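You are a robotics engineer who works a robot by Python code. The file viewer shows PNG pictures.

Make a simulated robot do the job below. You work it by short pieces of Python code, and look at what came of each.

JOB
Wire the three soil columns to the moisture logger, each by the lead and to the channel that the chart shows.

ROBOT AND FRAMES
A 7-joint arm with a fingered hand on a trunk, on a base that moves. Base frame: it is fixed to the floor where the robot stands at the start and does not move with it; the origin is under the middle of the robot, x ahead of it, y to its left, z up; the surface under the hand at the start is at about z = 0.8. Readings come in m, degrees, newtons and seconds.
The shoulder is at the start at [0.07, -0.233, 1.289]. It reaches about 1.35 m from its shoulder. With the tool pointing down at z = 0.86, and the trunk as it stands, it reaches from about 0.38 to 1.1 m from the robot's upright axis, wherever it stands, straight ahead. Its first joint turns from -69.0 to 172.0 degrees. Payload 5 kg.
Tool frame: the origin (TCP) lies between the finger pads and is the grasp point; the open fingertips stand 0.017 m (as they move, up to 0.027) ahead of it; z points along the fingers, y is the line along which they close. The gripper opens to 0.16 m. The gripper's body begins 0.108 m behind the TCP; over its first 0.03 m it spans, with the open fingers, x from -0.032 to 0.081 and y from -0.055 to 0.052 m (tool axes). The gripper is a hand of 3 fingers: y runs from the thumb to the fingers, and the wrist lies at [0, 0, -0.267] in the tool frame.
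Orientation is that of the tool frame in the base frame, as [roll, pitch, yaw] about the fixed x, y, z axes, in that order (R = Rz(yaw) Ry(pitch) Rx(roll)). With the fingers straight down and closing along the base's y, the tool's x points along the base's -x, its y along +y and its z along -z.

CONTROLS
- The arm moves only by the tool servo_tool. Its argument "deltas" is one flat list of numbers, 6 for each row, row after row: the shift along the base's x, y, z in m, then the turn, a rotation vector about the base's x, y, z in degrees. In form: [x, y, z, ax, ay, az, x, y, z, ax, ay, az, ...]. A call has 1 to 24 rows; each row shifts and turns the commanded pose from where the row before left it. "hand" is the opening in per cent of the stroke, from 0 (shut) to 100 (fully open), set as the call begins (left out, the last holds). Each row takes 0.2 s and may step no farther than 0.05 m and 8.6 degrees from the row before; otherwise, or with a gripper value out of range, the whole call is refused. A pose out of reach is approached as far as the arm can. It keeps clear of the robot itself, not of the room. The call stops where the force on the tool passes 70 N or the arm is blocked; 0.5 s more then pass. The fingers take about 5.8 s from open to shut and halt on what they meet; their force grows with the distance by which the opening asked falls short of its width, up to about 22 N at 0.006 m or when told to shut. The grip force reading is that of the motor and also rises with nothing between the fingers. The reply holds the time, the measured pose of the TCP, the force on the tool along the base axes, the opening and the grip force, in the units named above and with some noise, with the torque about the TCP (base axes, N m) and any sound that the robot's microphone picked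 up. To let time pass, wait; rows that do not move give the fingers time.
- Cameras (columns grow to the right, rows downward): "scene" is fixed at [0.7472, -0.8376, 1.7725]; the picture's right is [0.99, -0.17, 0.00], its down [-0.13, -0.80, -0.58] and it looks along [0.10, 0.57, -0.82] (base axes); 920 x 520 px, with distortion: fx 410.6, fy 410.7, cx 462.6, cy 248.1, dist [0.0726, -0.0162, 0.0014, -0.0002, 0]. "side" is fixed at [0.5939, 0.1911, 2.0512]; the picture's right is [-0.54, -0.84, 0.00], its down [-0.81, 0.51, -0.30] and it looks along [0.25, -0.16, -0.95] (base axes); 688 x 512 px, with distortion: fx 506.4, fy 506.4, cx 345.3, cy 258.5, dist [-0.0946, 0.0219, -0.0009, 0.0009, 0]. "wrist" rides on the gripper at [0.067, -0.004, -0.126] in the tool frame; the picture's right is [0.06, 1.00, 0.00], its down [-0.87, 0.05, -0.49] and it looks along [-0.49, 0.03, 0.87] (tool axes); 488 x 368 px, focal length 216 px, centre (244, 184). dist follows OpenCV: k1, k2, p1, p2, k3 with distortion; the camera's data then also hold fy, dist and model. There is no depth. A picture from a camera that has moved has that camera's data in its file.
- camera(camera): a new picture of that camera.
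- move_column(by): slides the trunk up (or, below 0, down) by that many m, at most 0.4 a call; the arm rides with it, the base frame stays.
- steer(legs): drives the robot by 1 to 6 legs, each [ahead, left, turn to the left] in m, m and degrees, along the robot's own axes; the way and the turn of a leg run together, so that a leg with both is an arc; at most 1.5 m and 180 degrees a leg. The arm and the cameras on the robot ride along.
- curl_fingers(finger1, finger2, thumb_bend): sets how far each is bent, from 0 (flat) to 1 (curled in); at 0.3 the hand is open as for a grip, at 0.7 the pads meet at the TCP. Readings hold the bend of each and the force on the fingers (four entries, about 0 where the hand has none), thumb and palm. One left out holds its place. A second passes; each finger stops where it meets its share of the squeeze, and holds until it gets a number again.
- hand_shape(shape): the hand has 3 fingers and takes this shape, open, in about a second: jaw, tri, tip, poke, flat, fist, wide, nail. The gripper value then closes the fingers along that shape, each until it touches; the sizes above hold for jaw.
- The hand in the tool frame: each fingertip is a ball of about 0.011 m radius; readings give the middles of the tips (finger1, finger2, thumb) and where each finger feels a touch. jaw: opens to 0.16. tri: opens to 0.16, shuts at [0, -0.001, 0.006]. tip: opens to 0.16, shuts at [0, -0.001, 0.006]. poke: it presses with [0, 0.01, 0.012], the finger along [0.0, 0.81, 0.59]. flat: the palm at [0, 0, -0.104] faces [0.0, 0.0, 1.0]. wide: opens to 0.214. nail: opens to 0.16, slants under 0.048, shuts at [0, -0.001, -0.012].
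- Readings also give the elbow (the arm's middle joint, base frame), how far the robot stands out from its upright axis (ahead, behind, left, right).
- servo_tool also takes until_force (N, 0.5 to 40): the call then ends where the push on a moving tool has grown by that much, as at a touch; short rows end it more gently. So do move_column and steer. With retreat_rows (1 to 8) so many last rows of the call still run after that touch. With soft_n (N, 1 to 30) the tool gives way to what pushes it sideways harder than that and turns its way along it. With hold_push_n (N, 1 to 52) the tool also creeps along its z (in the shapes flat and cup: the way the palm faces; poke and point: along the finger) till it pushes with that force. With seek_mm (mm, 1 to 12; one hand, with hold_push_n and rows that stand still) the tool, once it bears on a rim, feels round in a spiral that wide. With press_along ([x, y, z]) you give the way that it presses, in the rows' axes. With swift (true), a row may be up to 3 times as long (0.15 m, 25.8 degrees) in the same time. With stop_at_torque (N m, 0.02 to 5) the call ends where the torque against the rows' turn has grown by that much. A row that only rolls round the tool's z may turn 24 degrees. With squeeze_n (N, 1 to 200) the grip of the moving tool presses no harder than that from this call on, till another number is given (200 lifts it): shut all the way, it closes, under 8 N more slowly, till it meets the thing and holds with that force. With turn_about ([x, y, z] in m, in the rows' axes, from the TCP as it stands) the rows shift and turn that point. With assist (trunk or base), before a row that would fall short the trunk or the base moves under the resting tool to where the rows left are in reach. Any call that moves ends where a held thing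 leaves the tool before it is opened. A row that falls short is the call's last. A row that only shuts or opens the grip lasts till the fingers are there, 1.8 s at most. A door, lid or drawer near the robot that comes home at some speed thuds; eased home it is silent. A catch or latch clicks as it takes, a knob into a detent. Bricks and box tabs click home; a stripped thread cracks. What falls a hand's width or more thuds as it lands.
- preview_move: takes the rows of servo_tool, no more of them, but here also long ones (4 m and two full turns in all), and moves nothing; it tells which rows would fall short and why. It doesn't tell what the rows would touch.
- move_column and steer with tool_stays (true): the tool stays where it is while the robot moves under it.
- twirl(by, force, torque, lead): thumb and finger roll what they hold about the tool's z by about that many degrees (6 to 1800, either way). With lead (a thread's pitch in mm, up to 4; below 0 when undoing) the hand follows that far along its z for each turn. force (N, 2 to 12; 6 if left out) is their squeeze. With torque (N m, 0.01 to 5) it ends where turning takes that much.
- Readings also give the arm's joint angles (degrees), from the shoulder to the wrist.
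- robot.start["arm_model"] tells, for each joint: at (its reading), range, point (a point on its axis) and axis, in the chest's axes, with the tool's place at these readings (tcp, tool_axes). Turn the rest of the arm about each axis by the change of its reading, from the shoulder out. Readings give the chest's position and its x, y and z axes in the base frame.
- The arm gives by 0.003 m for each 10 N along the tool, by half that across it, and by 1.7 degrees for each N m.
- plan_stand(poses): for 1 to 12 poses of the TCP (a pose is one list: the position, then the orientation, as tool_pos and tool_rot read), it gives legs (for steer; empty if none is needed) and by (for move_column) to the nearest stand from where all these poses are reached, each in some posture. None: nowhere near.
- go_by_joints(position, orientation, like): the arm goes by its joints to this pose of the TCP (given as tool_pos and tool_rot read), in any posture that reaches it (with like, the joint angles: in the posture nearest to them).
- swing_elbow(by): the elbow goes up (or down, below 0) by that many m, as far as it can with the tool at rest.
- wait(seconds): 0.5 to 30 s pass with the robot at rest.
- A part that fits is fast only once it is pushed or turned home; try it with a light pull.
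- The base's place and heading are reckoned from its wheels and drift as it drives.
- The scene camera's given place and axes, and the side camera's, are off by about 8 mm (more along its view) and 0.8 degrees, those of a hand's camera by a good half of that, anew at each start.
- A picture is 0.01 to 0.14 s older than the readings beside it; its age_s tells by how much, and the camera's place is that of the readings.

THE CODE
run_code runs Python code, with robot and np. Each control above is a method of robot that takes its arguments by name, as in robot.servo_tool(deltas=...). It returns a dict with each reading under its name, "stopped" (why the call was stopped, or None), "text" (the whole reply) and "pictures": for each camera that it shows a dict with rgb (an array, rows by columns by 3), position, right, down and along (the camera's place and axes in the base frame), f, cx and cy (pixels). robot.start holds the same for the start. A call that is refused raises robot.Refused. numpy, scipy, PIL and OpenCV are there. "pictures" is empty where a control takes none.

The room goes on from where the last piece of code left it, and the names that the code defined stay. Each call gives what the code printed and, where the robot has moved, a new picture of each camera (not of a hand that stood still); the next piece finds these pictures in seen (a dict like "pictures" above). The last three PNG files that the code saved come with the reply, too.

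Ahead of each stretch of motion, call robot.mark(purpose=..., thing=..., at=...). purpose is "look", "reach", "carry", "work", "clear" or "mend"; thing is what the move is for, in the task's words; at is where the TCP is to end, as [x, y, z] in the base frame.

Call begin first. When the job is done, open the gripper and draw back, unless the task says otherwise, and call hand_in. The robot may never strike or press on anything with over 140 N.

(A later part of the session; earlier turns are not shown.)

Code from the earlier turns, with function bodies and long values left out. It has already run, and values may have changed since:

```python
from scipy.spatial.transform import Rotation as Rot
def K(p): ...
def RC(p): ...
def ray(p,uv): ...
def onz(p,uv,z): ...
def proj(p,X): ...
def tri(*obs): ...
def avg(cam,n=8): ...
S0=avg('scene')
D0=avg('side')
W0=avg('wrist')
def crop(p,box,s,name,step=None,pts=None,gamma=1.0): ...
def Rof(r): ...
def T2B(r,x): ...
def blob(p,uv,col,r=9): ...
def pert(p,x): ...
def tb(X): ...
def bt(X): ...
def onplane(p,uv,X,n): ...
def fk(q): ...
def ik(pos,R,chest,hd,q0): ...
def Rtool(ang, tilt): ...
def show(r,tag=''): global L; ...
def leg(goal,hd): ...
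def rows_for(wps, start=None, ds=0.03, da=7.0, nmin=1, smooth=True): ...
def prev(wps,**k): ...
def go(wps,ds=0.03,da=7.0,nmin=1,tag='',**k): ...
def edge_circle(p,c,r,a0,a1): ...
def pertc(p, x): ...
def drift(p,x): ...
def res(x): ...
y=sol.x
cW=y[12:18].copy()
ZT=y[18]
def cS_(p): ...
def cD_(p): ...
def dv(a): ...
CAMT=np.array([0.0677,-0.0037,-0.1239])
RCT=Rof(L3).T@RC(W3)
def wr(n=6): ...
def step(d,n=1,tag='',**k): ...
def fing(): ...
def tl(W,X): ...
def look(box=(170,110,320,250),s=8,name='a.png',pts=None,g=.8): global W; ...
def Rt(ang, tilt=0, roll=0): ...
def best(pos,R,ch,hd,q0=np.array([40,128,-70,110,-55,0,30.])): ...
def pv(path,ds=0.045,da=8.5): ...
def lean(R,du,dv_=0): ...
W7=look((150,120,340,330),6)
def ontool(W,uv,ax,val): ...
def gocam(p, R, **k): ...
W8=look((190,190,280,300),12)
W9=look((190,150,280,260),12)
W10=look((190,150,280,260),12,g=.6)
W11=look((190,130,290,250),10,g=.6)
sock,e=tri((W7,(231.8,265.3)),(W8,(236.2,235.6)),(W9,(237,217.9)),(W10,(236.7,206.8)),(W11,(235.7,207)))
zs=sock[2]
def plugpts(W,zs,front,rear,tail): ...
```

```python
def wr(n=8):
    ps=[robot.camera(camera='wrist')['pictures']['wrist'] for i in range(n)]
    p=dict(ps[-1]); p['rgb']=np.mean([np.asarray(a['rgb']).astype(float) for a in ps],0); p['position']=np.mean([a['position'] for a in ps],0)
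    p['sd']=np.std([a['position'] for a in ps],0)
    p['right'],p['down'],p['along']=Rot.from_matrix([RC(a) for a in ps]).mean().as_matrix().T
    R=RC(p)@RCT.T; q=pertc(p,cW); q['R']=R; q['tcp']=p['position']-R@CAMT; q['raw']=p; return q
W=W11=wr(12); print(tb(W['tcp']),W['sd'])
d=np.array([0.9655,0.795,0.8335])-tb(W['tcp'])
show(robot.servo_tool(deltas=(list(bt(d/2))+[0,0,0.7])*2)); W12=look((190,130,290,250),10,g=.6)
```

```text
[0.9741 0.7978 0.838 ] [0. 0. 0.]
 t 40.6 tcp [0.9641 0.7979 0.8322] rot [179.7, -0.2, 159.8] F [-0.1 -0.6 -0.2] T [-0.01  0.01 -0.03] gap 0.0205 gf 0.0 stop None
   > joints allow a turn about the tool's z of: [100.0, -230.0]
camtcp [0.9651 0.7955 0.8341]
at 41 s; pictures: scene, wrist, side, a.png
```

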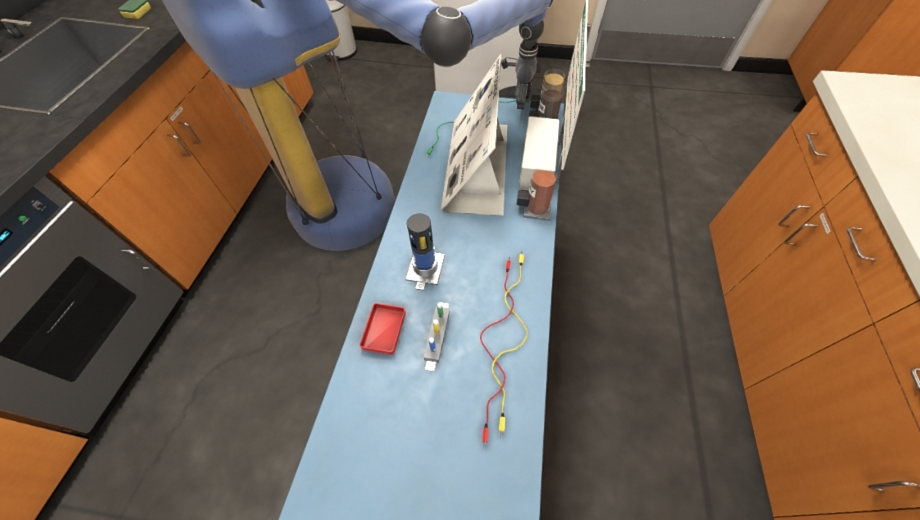

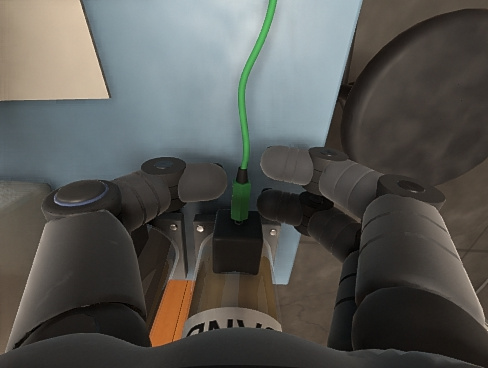

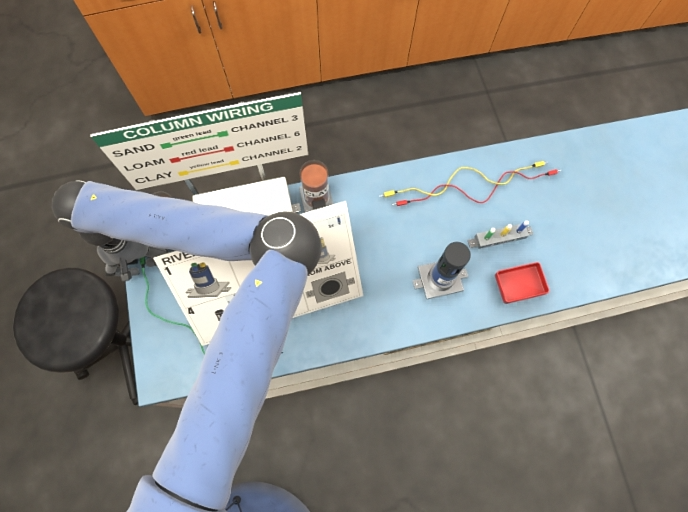

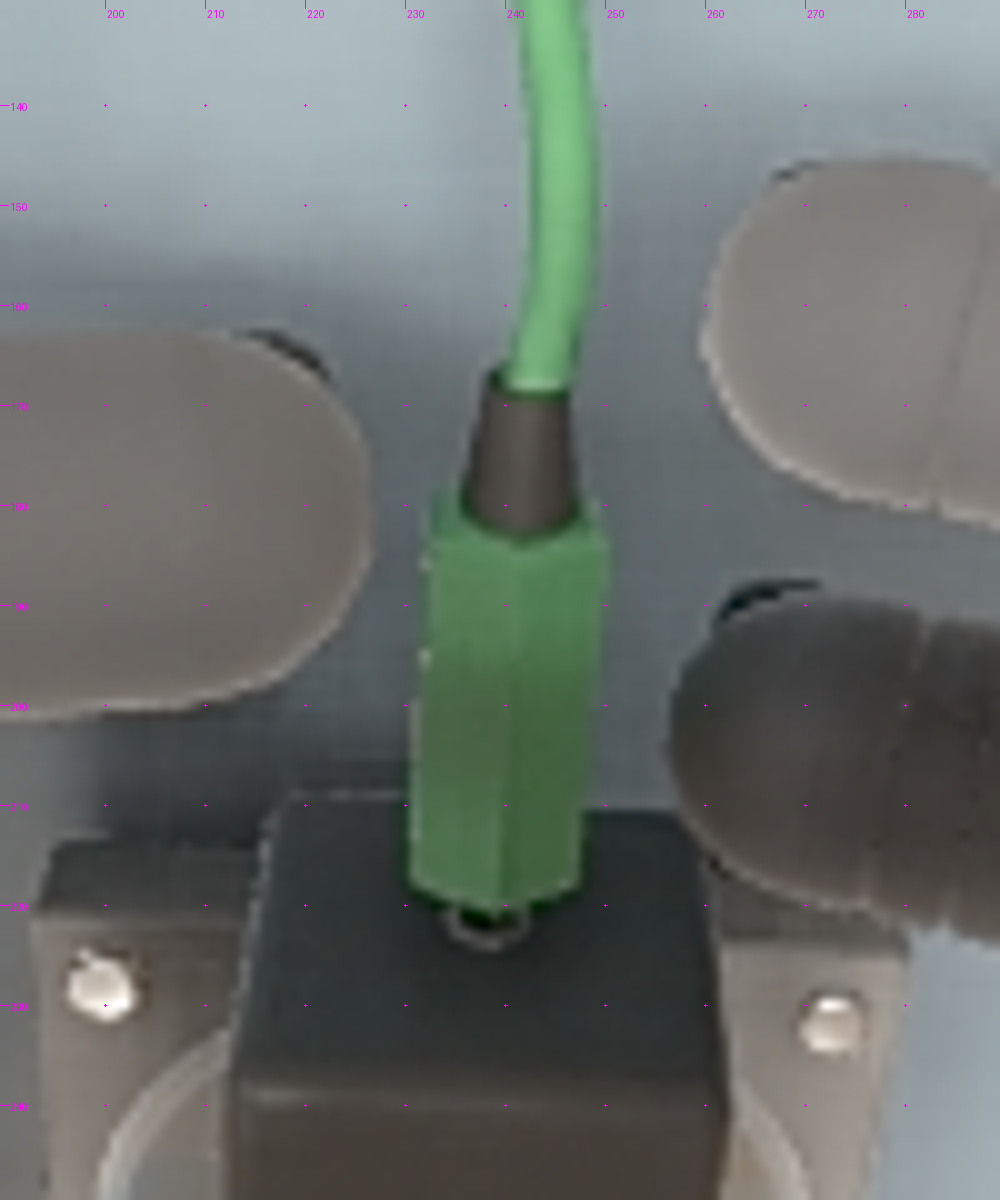

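```python
plugpts(W12,0.8455,(239.3,220.7),(241.2,185.7),(242.3,167))
print(tb(tri((W7,(231.8,265.3)),(W8,(236.2,235.6)),(W9,(237,217.9)),(W10,(236.7,206.8)),(W11,(235.7,207)),(W12,(238.3,221.7)))[0]))
show(robot.servo_tool(deltas=[0]*18,hand=0,squeeze_n=18)); fing(); W13=look((190,130,290,250),10,g=.6)
```

```text
front top [0.991  0.7946 0.852 ] [-0.0259 -0.0008 -0.018 ]
rear top [0.9642 0.7941 0.852 ] [ 0.001  -0.0013 -0.0179]
tail [0.9548 0.7941 0.8455] [ 0.0104 -0.0013 -0.0114]
[0.9951 0.7942 0.8477]
 t 42.8 tcp [0.964  0.7975 0.8324] rot [179.7, -0.2, 159.8] F [-1.  -0.6  1. ] T [-0.01 -0.01 -0.01] gap 0.0039 gf 4.9 stop None
   > mean force: [0.06, 0.24, 0.5]
   > touch: [[0.0081, 0.0008, -0.0086], [-0.0167, 0.0064, -0.0089], [-0.0009, -0.0078, -0.0092]]
   > joints allow a turn about the tool's z of: [100.0, -230.0]
tips [[0.0148, 0.0079, -0.0109], [-0.0147, 0.0142, -0.0115], [0.0001, -0.0174, -0.0135]] ff [0.8, 1.6, 0.0, 0.0, 5.5, 0.1] j [54.2, 85.8, -63.0, 103.7, -81.9, -4.5, 67.3]
camtcp [0.965  0.7951 0.8343]
at 43 s; pictures: scene, wrist, side, a.png
```

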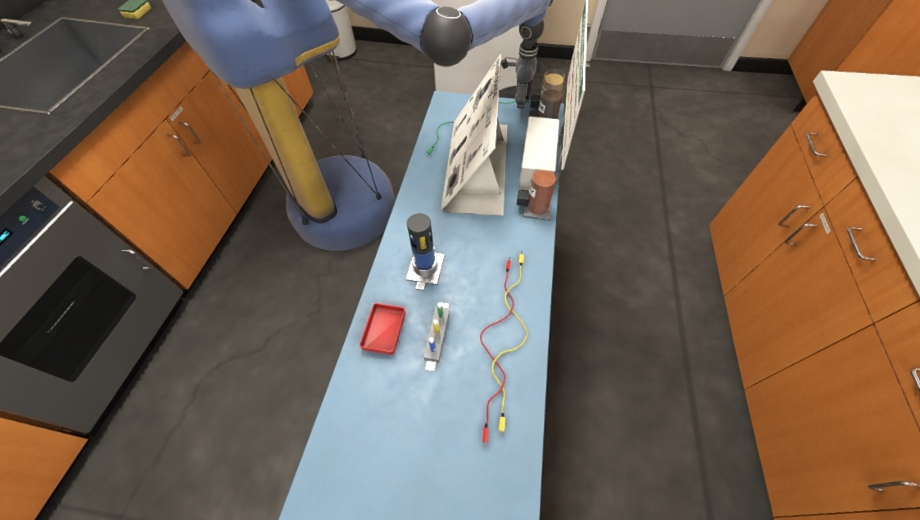

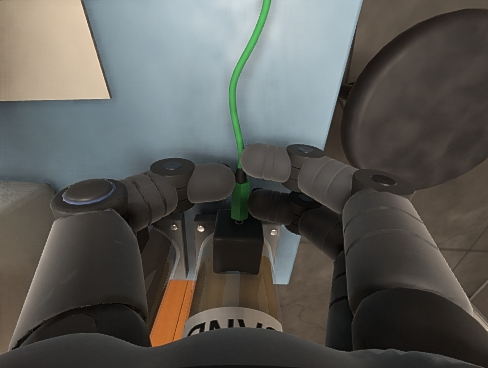

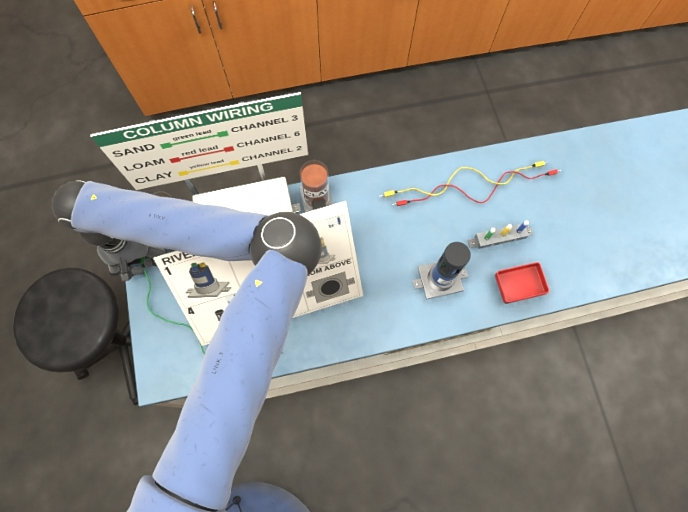

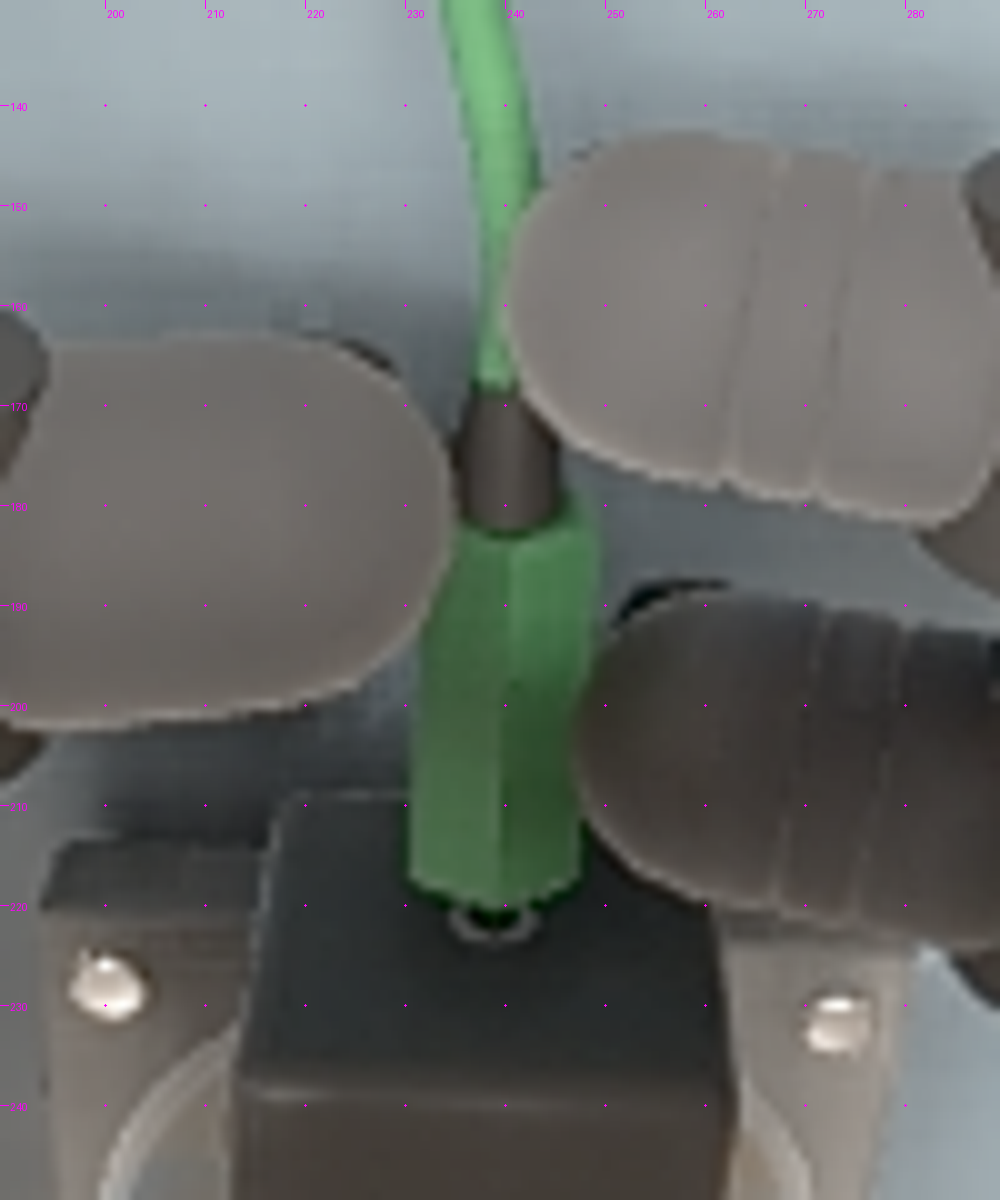

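```python
show(robot.servo_tool(deltas=[0]*12+(list(bt([0.0015,0,0]))+[0,0,0])*8,until_force=14)); fing(); W14=look((190,130,290,250),10,g=.6)
```

```text
t 45.1 tcp [0.9742 0.7958 0.8333] rot [179.8, -0.3, 159.8] F [-12.6   1.9   6. ] T [-0.   -0.09 -0.02] gap 0.0038 gf 5.2 stop None
   > touch: [[0.0119, 0.0008, -0.0078], [-0.0184, 0.0088, -0.0101], [0.0002, -0.0073, -0.0082]]
   > joints allow a turn about the tool's z of: [100.0, -230.0]
tips [[0.0148, 0.0079, -0.0109], [-0.0147, 0.0142, -0.0115], [-0.0002, -0.0157, -0.0134]] ff [7.0, 3.4, 0.0, 0.0, 7.2, 0.1] j [54.4, 85.2, -62.8, 101.9, -82.3, -4.4, 66.1]
camtcp [0.9743 0.7953 0.8346]
at 45 s; pictures: scene, wrist, side, a.png
```

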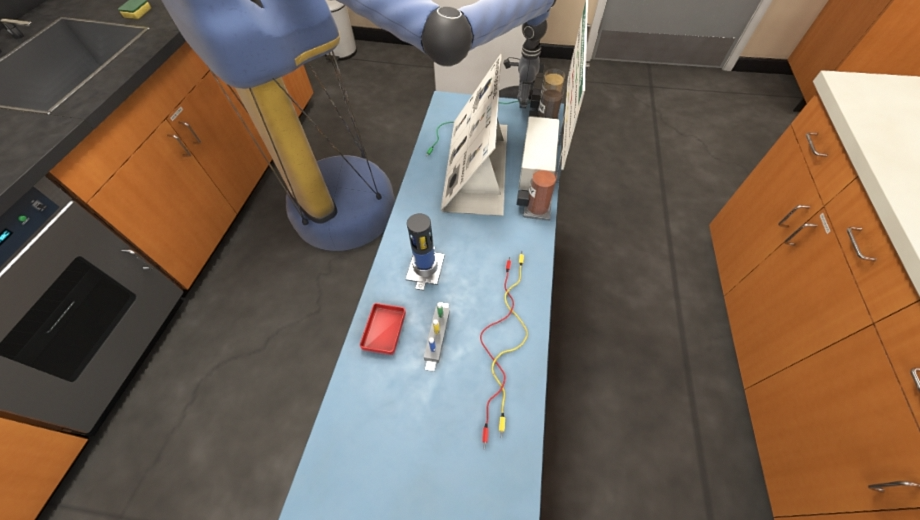

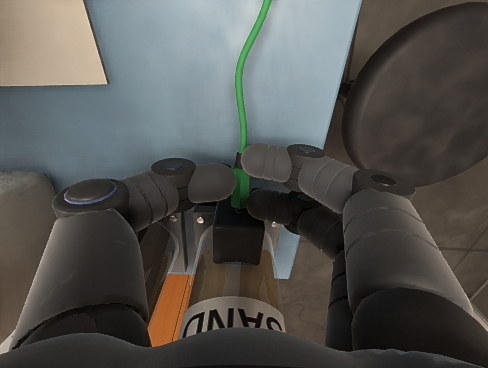

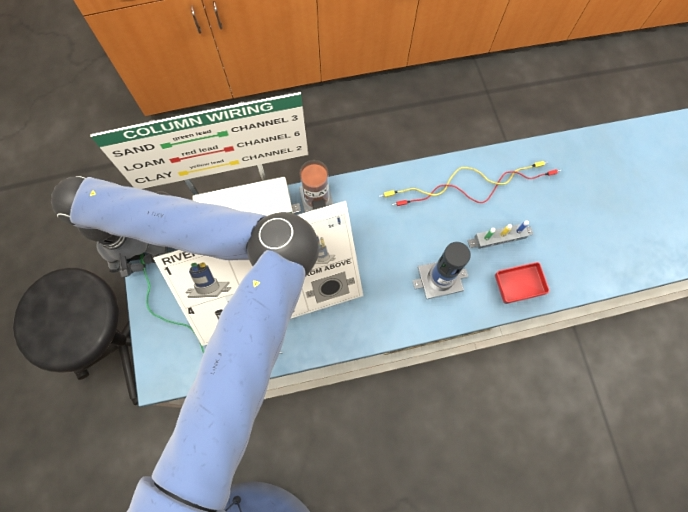

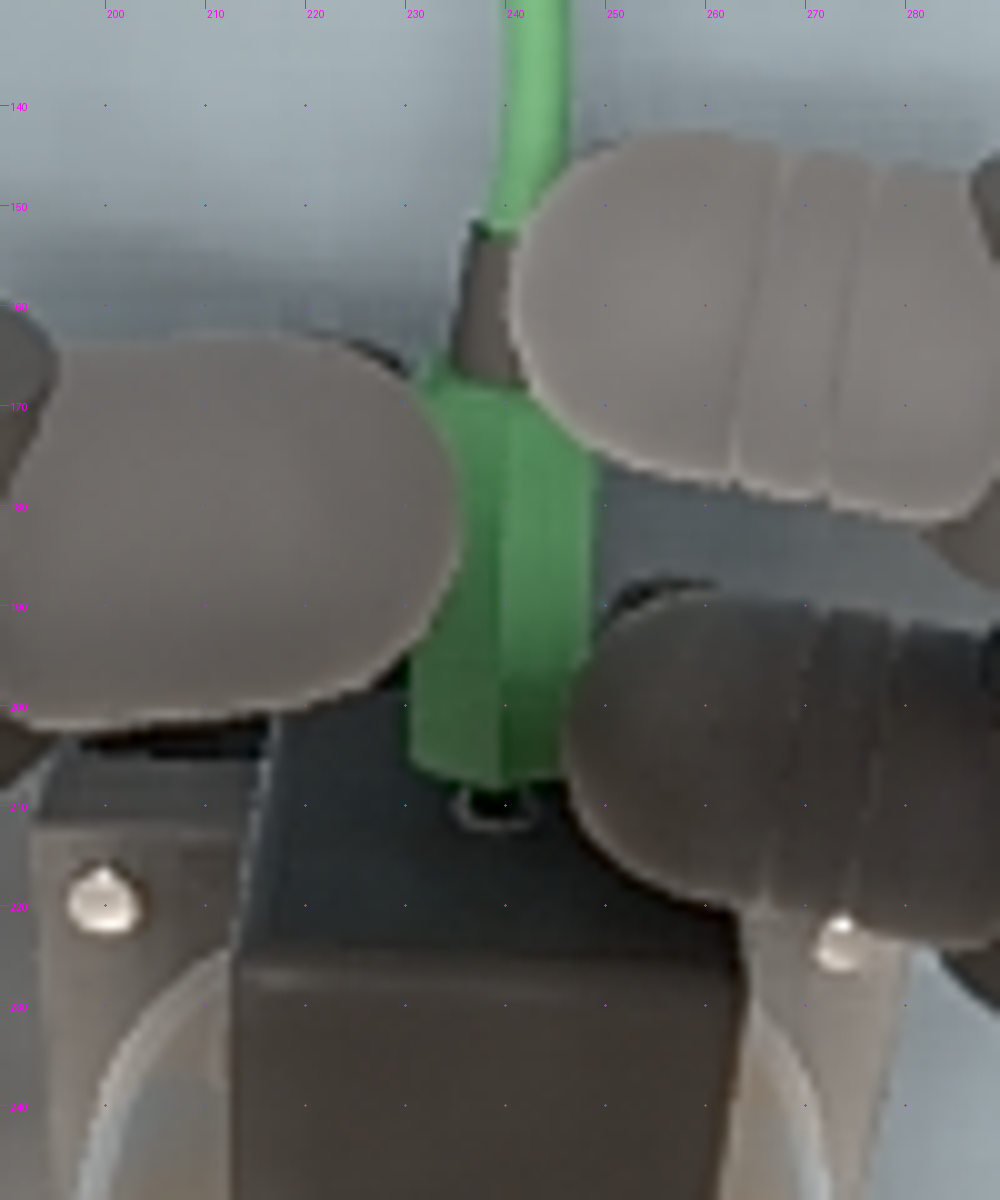

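```python
robot.mark(purpose='mend',thing='green plug, grip lower to press it home',at=bt([0.967,0.795,0.829]).tolist())
show(robot.servo_tool(deltas=list(bt([-0.003,0,0]))+[0,0,0]+[0]*12+list(bt([-0.003,0,-0.002]))+[0,0,0]+list(bt([-0.0035,0,-0.003]))+[0,0,0],hand=11))
W=wr(2); print(tb(W['tcp']))
show(robot.servo_tool(deltas=[0]*18,hand=0,squeeze_n=22)); fing(); W15=look((190,130,290,250),10,g=.6)
```

```text
t 46.4 tcp [0.9679 0.7973 0.8274] rot [179.7, -0.2, 159.8] F [-0.5 -0.4  0.2] T [-0.01  0.01  0.  ] gap 0.0183 gf 0.1 stop None
   > joints allow a turn about the tool's z of: [100.0, -230.0]
[0.9679 0.7953 0.8294]
 t 48.4 tcp [0.9678 0.7972 0.827 ] rot [179.7, -0.3, 159.8] F [-0.7  0.3  0.3] T [-0.01  0.03  0.04] gap 0.0033 gf 22.0 stop None
   > mean force: [-0.11, 0.33, 0.31]
   > touch: [[0.0106, -0.0004, -0.0135], [-0.0157, 0.0054, -0.0144], [-0.0001, -0.0084, -0.0155]]
   > joints allow a turn about the tool's z of: [100.0, -230.0]
tips [[0.0143, 0.0073, -0.0117], [-0.0155, 0.0134, -0.0113], [-0.0004, -0.0166, -0.0129]] ff [6.1, 8.9, 0.0, 0.0, 19.7, 0.0] j [53.8, 85.6, -63.0, 103.0, -81.5, -4.6, 66.9]
camtcp [0.9677 0.7953 0.829 ]
at 48 s; pictures: scene, wrist, side, a.png
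```

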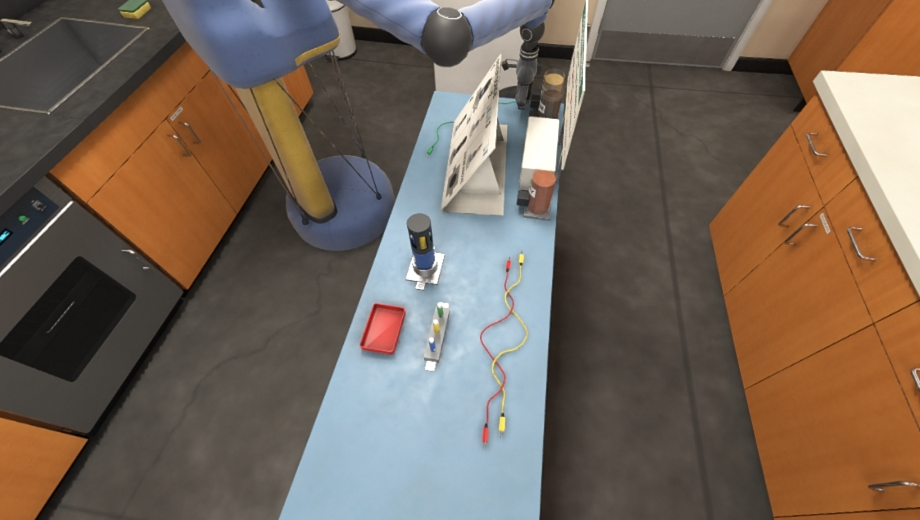

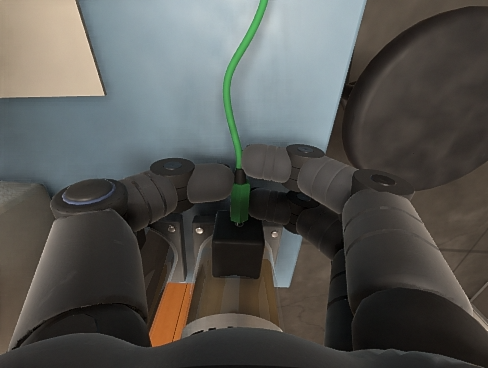

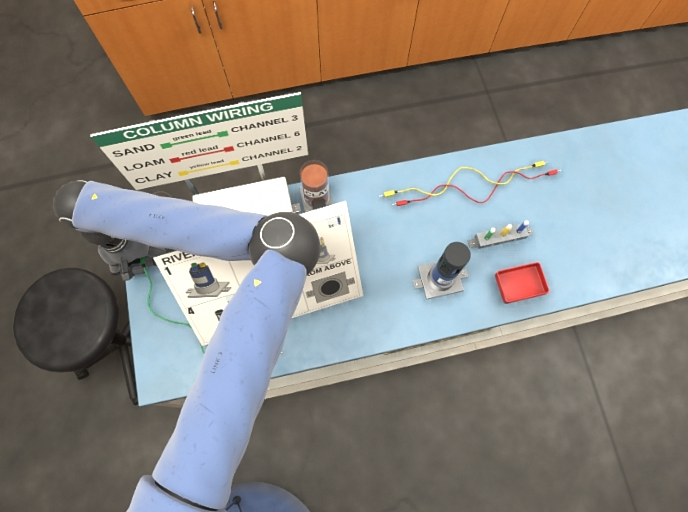

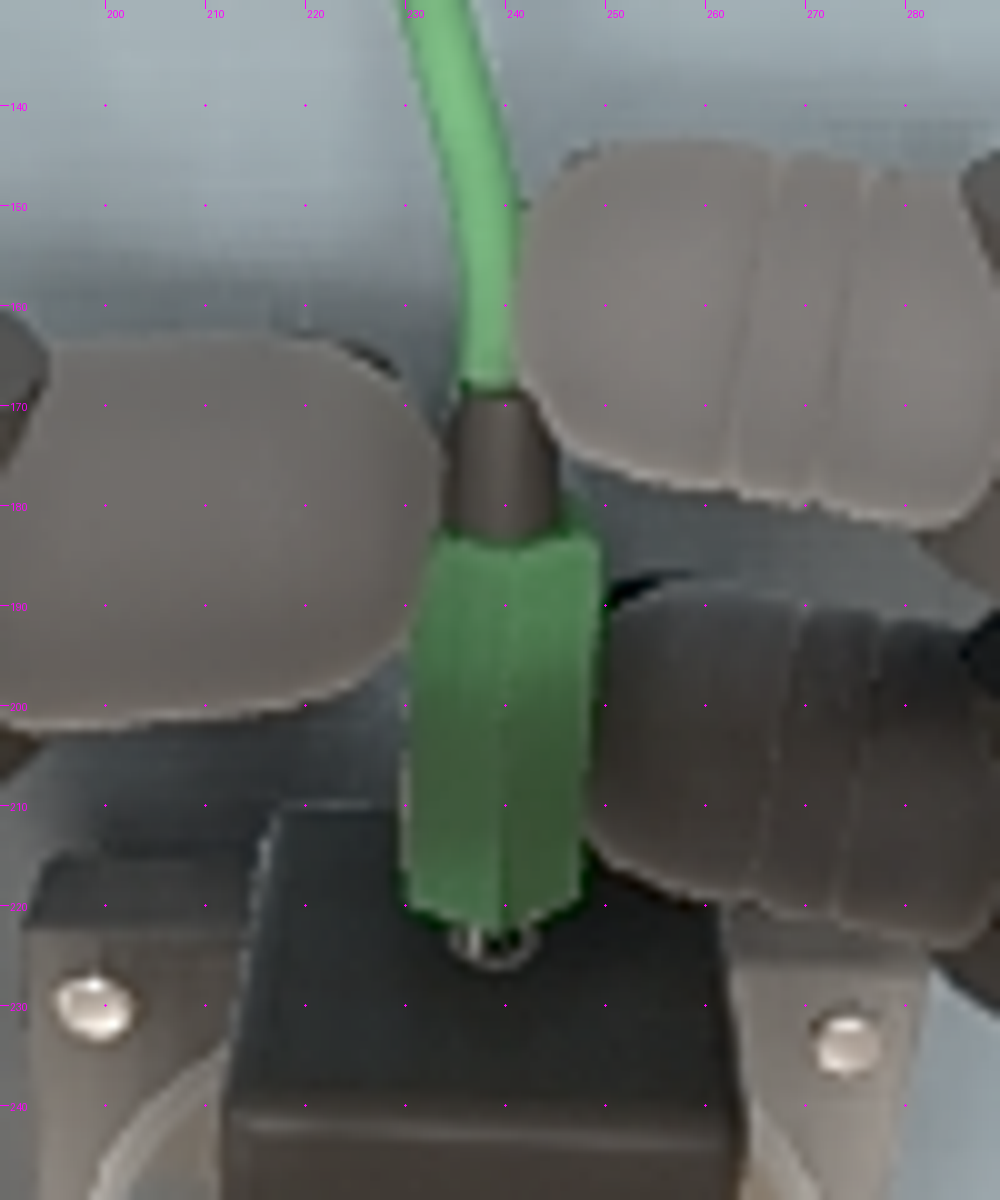

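```python
robot.mark(purpose='work',thing='green plug into the sand column socket',at=bt([0.975,0.797,0.827]).tolist())
step([0.010,0,0],7,until_force=22); fing(); W16=look((190,130,290,250),10,g=.6)
```

```text
t 50.0 tcp [0.9729 0.7973 0.8278] rot [179.6, -0.2, 159.8] F [-15.7  -0.1  -0.1] T [ 0.03 -0.18 -0.04] gap 0.0034 gf 21.8 stop None
   > touch: [[0.0119, -0.0006, -0.0139], [-0.016, 0.0055, -0.0153], [-0.0002, -0.0079, -0.0165]]
   > joints allow a turn about the tool's z of: [100.0, -230.0]
   > heard: snap
tips [[0.0143, 0.0073, -0.0117], [-0.0155, 0.0134, -0.0113], [0.0001, -0.0169, -0.014]] ff [8.2, 9.6, 0.0, 0.0, 19.6, 0.0] j [53.8, 85.2, -62.9, 102.0, -81.6, -4.7, 66.0]
camtcp [0.9731 0.7962 0.8278]
at 50 s; pictures: scene, wrist, side, a.png
```

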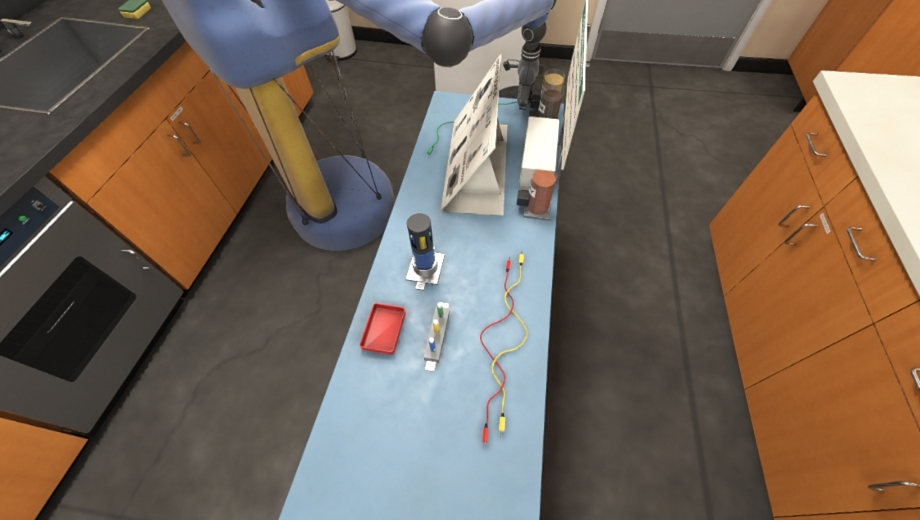

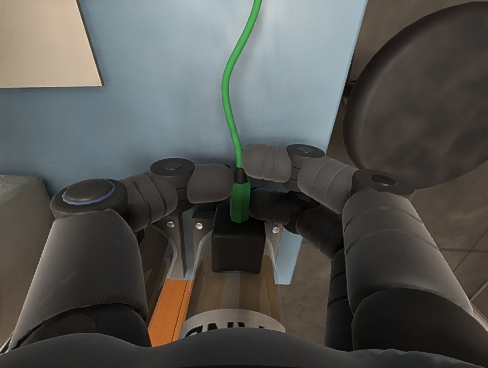

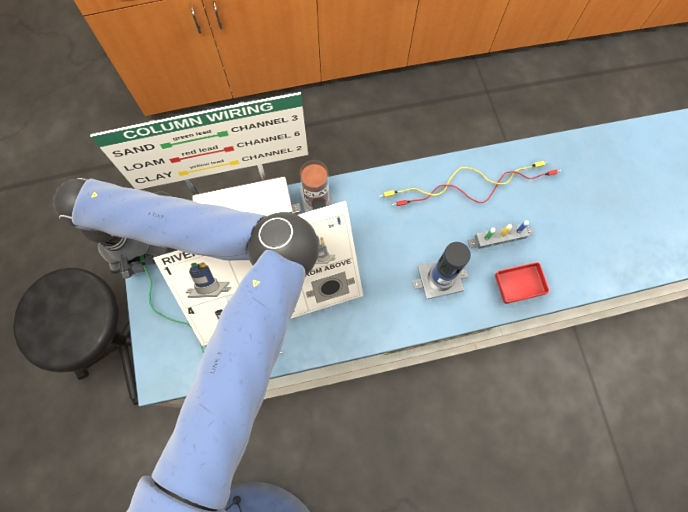

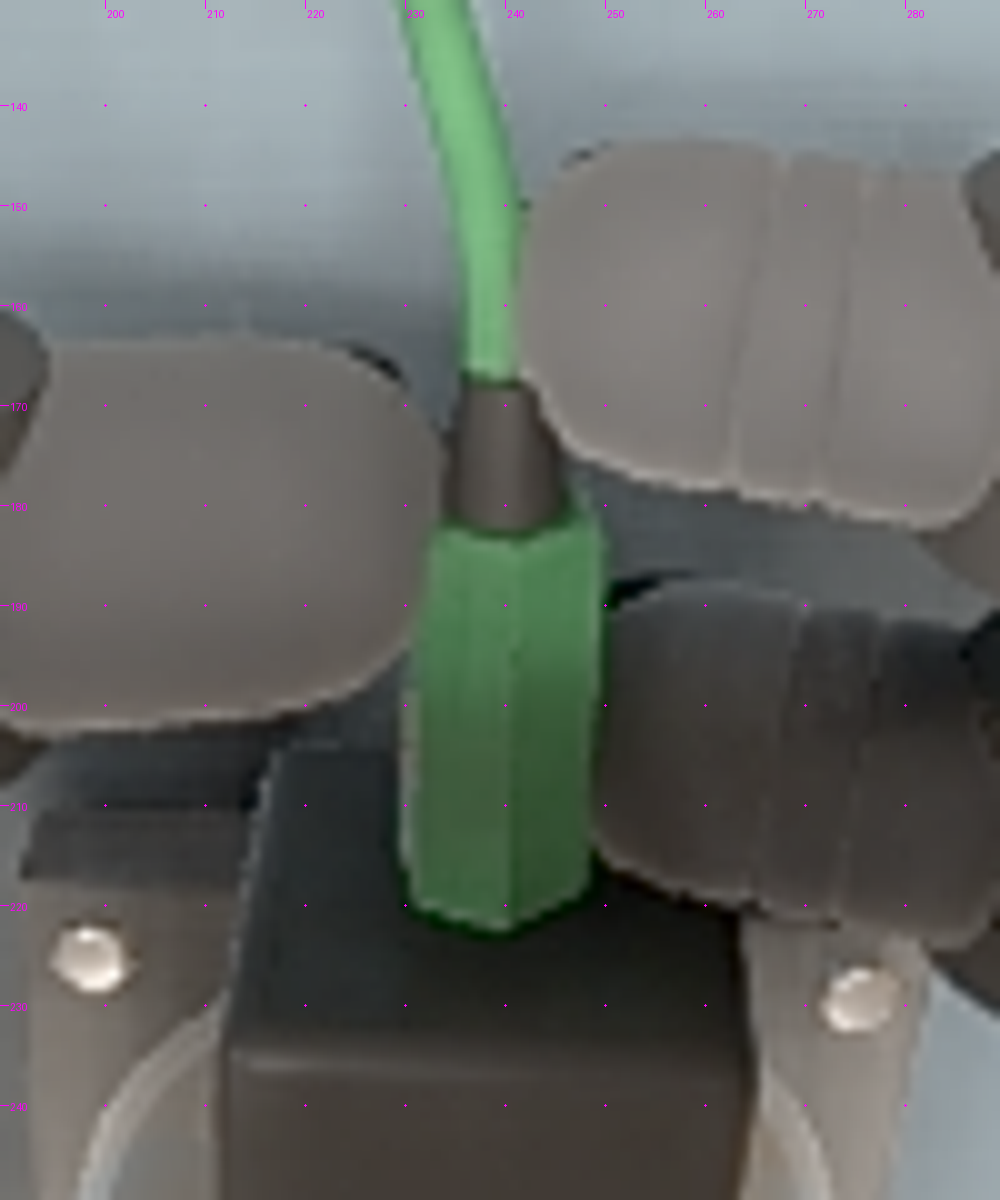

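```python
show(robot.servo_tool(deltas=(list(bt([-0.0018,0,0]))+[0,0,0])*3+[0]*12)); fing(); W17=look((190,130,290,250),10,g=.6)
S=cS_(avg('scene',8)); crop(S,(410,105,470,175),14,'b.png',10)
```

```text
t 51.1 tcp [0.972  0.7976 0.8252] rot [179.7, -0.4, 159.7] F [ 0.7  2.2 -0.6] T [ 0.01  0.08 -0.04] gap 0.0034 gf 22.4 stop None
   > mean force: [0.49, 1.35, -0.23]
   > touch: [[0.0111, 0.001, -0.0141], [-0.0155, 0.0045, -0.0146], [-0.0002, -0.0079, -0.0157]]
   > joints allow a turn about the tool's z of: [100.0, -230.0]
tips [[0.0143, 0.0073, -0.0117], [-0.0155, 0.0134, -0.0113], [0.0001, -0.0163, -0.0137]] ff [6.5, 9.8, 0.0, 0.0, 19.5, 0.0] j [53.7, 85.4, -62.8, 102.3, -81.6, -4.6, 66.3]
camtcp [0.9731 0.7956 0.8287]
at 51 s; pictures: scene, wrist, side, a.png, b.png
```

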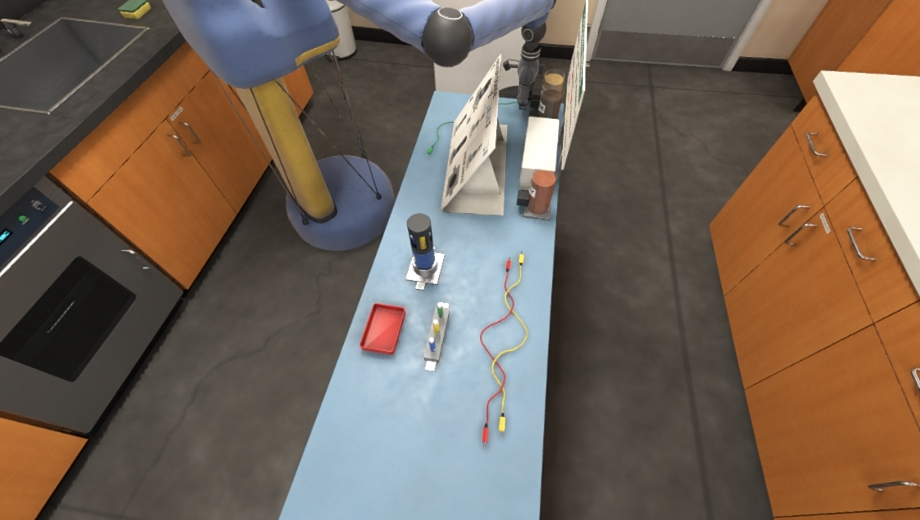

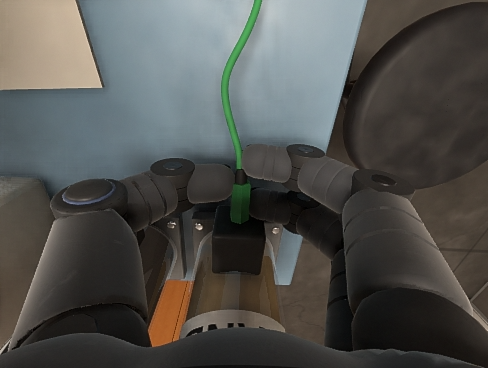

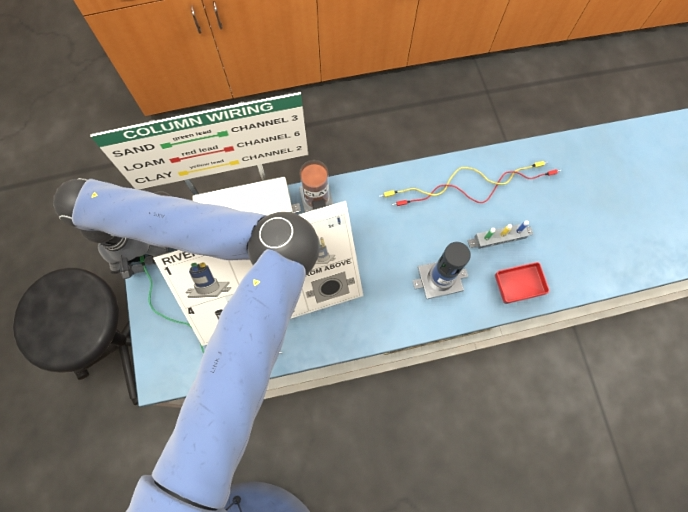

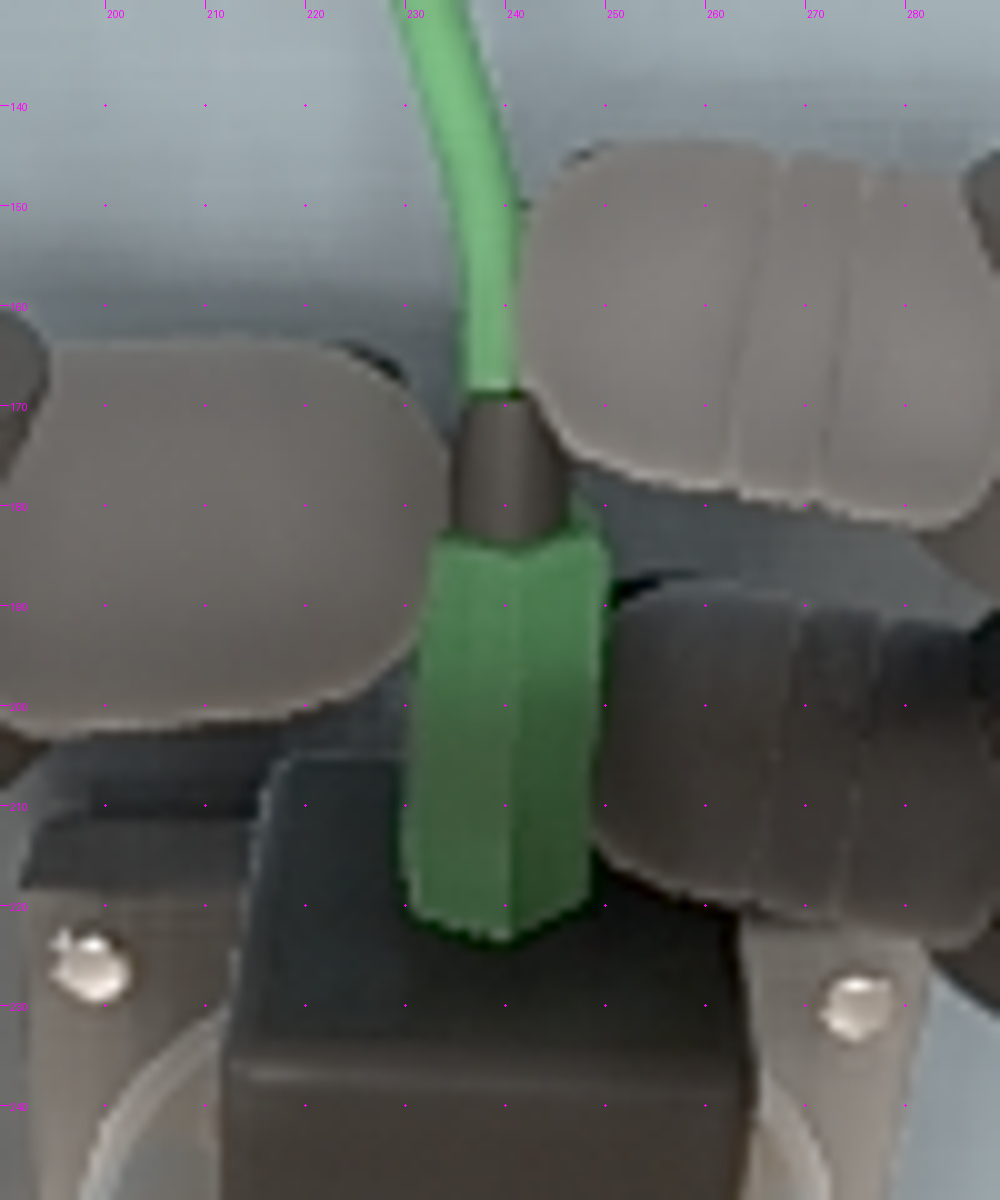

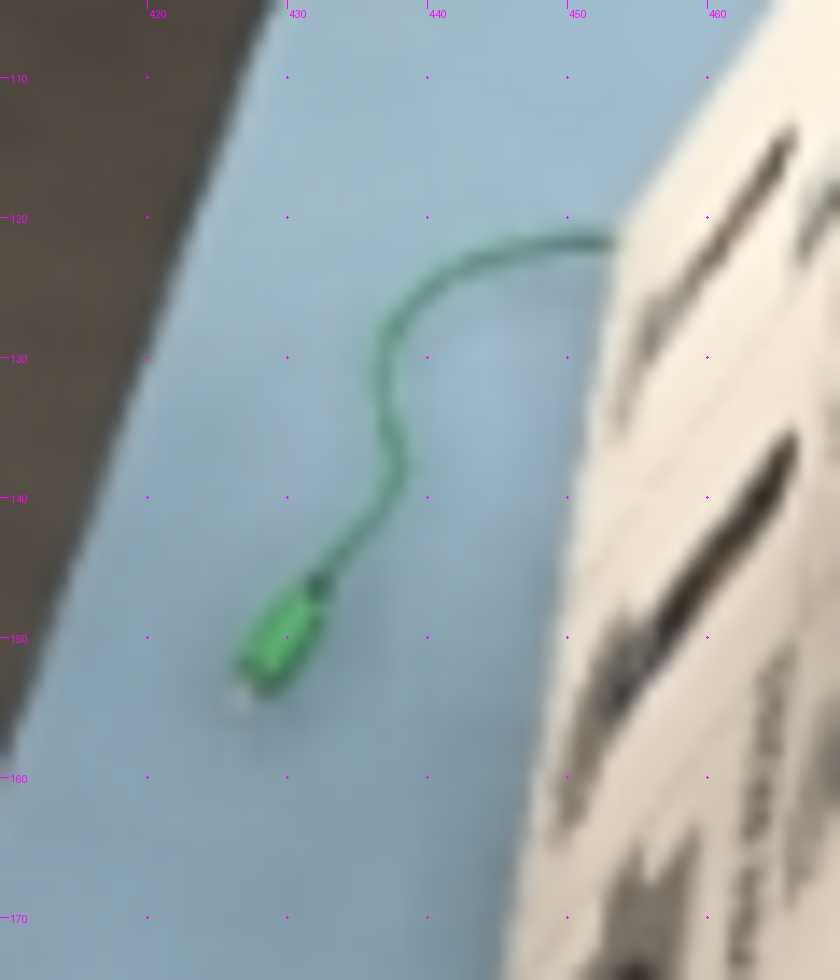

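```python
show(robot.servo_tool(deltas=list(bt([-0.001,0,0]))+[0,0,0]+[0]*12)); W=wr()
S=cS_(avg('scene',8)); D=cD_(avg('side',6))
tp=np.array([[0,0,0],[0,0,-.108],[0,0,-.167],[0,0,-.267],[.066,-.004,-.131],[.09,-.004,-.14],[.033,0,-.2],[-.033,0,-.2],[.04,0,-.267],[-.04,0,-.267]])
crop(S,(480,0,570,120),11,'a.png',10,proj(S,W['tcp']+tp@W['R'].T),gamma=.7)
Sc=cS_(S0); Dc=cD_(D0); t0=W0['position']-RC(W0)@RCT.T@CAMT; R0=RC(W0)@RCT.T; Sp=pert(S0,y[:6]); Dp=pert(D0,y[6:12])
for uv in [(264,195),(270,187),(279,207),(286,199)]: print(uv,(onplane(Sp,uv,t0+R0@[0,-.004,0],R0[:,1])-t0)@R0)
for uv in [(652,255),(645,261),(634,260),(632,251)]: print(uv,(onplane(Dp,uv,t0+R0@[0,0,-.14],R0[:,2])-t0)@R0)
crop(W7,(0,40,160,340),4,'b.png',20,gamma=.7)
print('base corner',tb(onz(W7,(133.5,169.5),ZT+.004)),'gusset2',tb(onz(W7,(37,160),ZT+.004)))
crop(W,(190,130,290,250),6,'c.png',10,gamma=.6)
```

```text
t 51.8 tcp [0.9719 0.7975 0.8253] rot [179.7, -0.4, 159.6] F [1.9 1.7 0.4] T [-0.02  0.09  0.04] gap 0.0034 gf 22.4 stop None
   > mean force: [2.84, 0.69, -0.15]
   > touch: [[0.0106, 0.0011, -0.0139], [-0.0155, 0.0058, -0.015], [0.0, -0.0074, -0.0156]]
   > joints allow a turn about the tool's z of: [100.0, -230.0]
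(264, 195) [ 0.0882 -0.004  -0.1471]
(270, 187) [ 0.0739 -0.004  -0.162 ]
(279, 207) [ 0.0774 -0.004  -0.1169]
(286, 199) [ 0.0613 -0.004  -0.1327]
(652, 255) [ 0.0865 -0.0202 -0.14  ]
(645, 261) [ 0.0874 -0.0024 -0.14  ]
(634, 260) [ 0.0756  0.0125 -0.14  ]
(632, 251) [ 0.0622  0.0045 -0.14  ]
base corner [0.9255 0.7005 0.8071] gusset2 [0.9231 0.6173 0.8071]
at 52 s; pictures: scene, wrist, side, a.png, b.png, c.png
```

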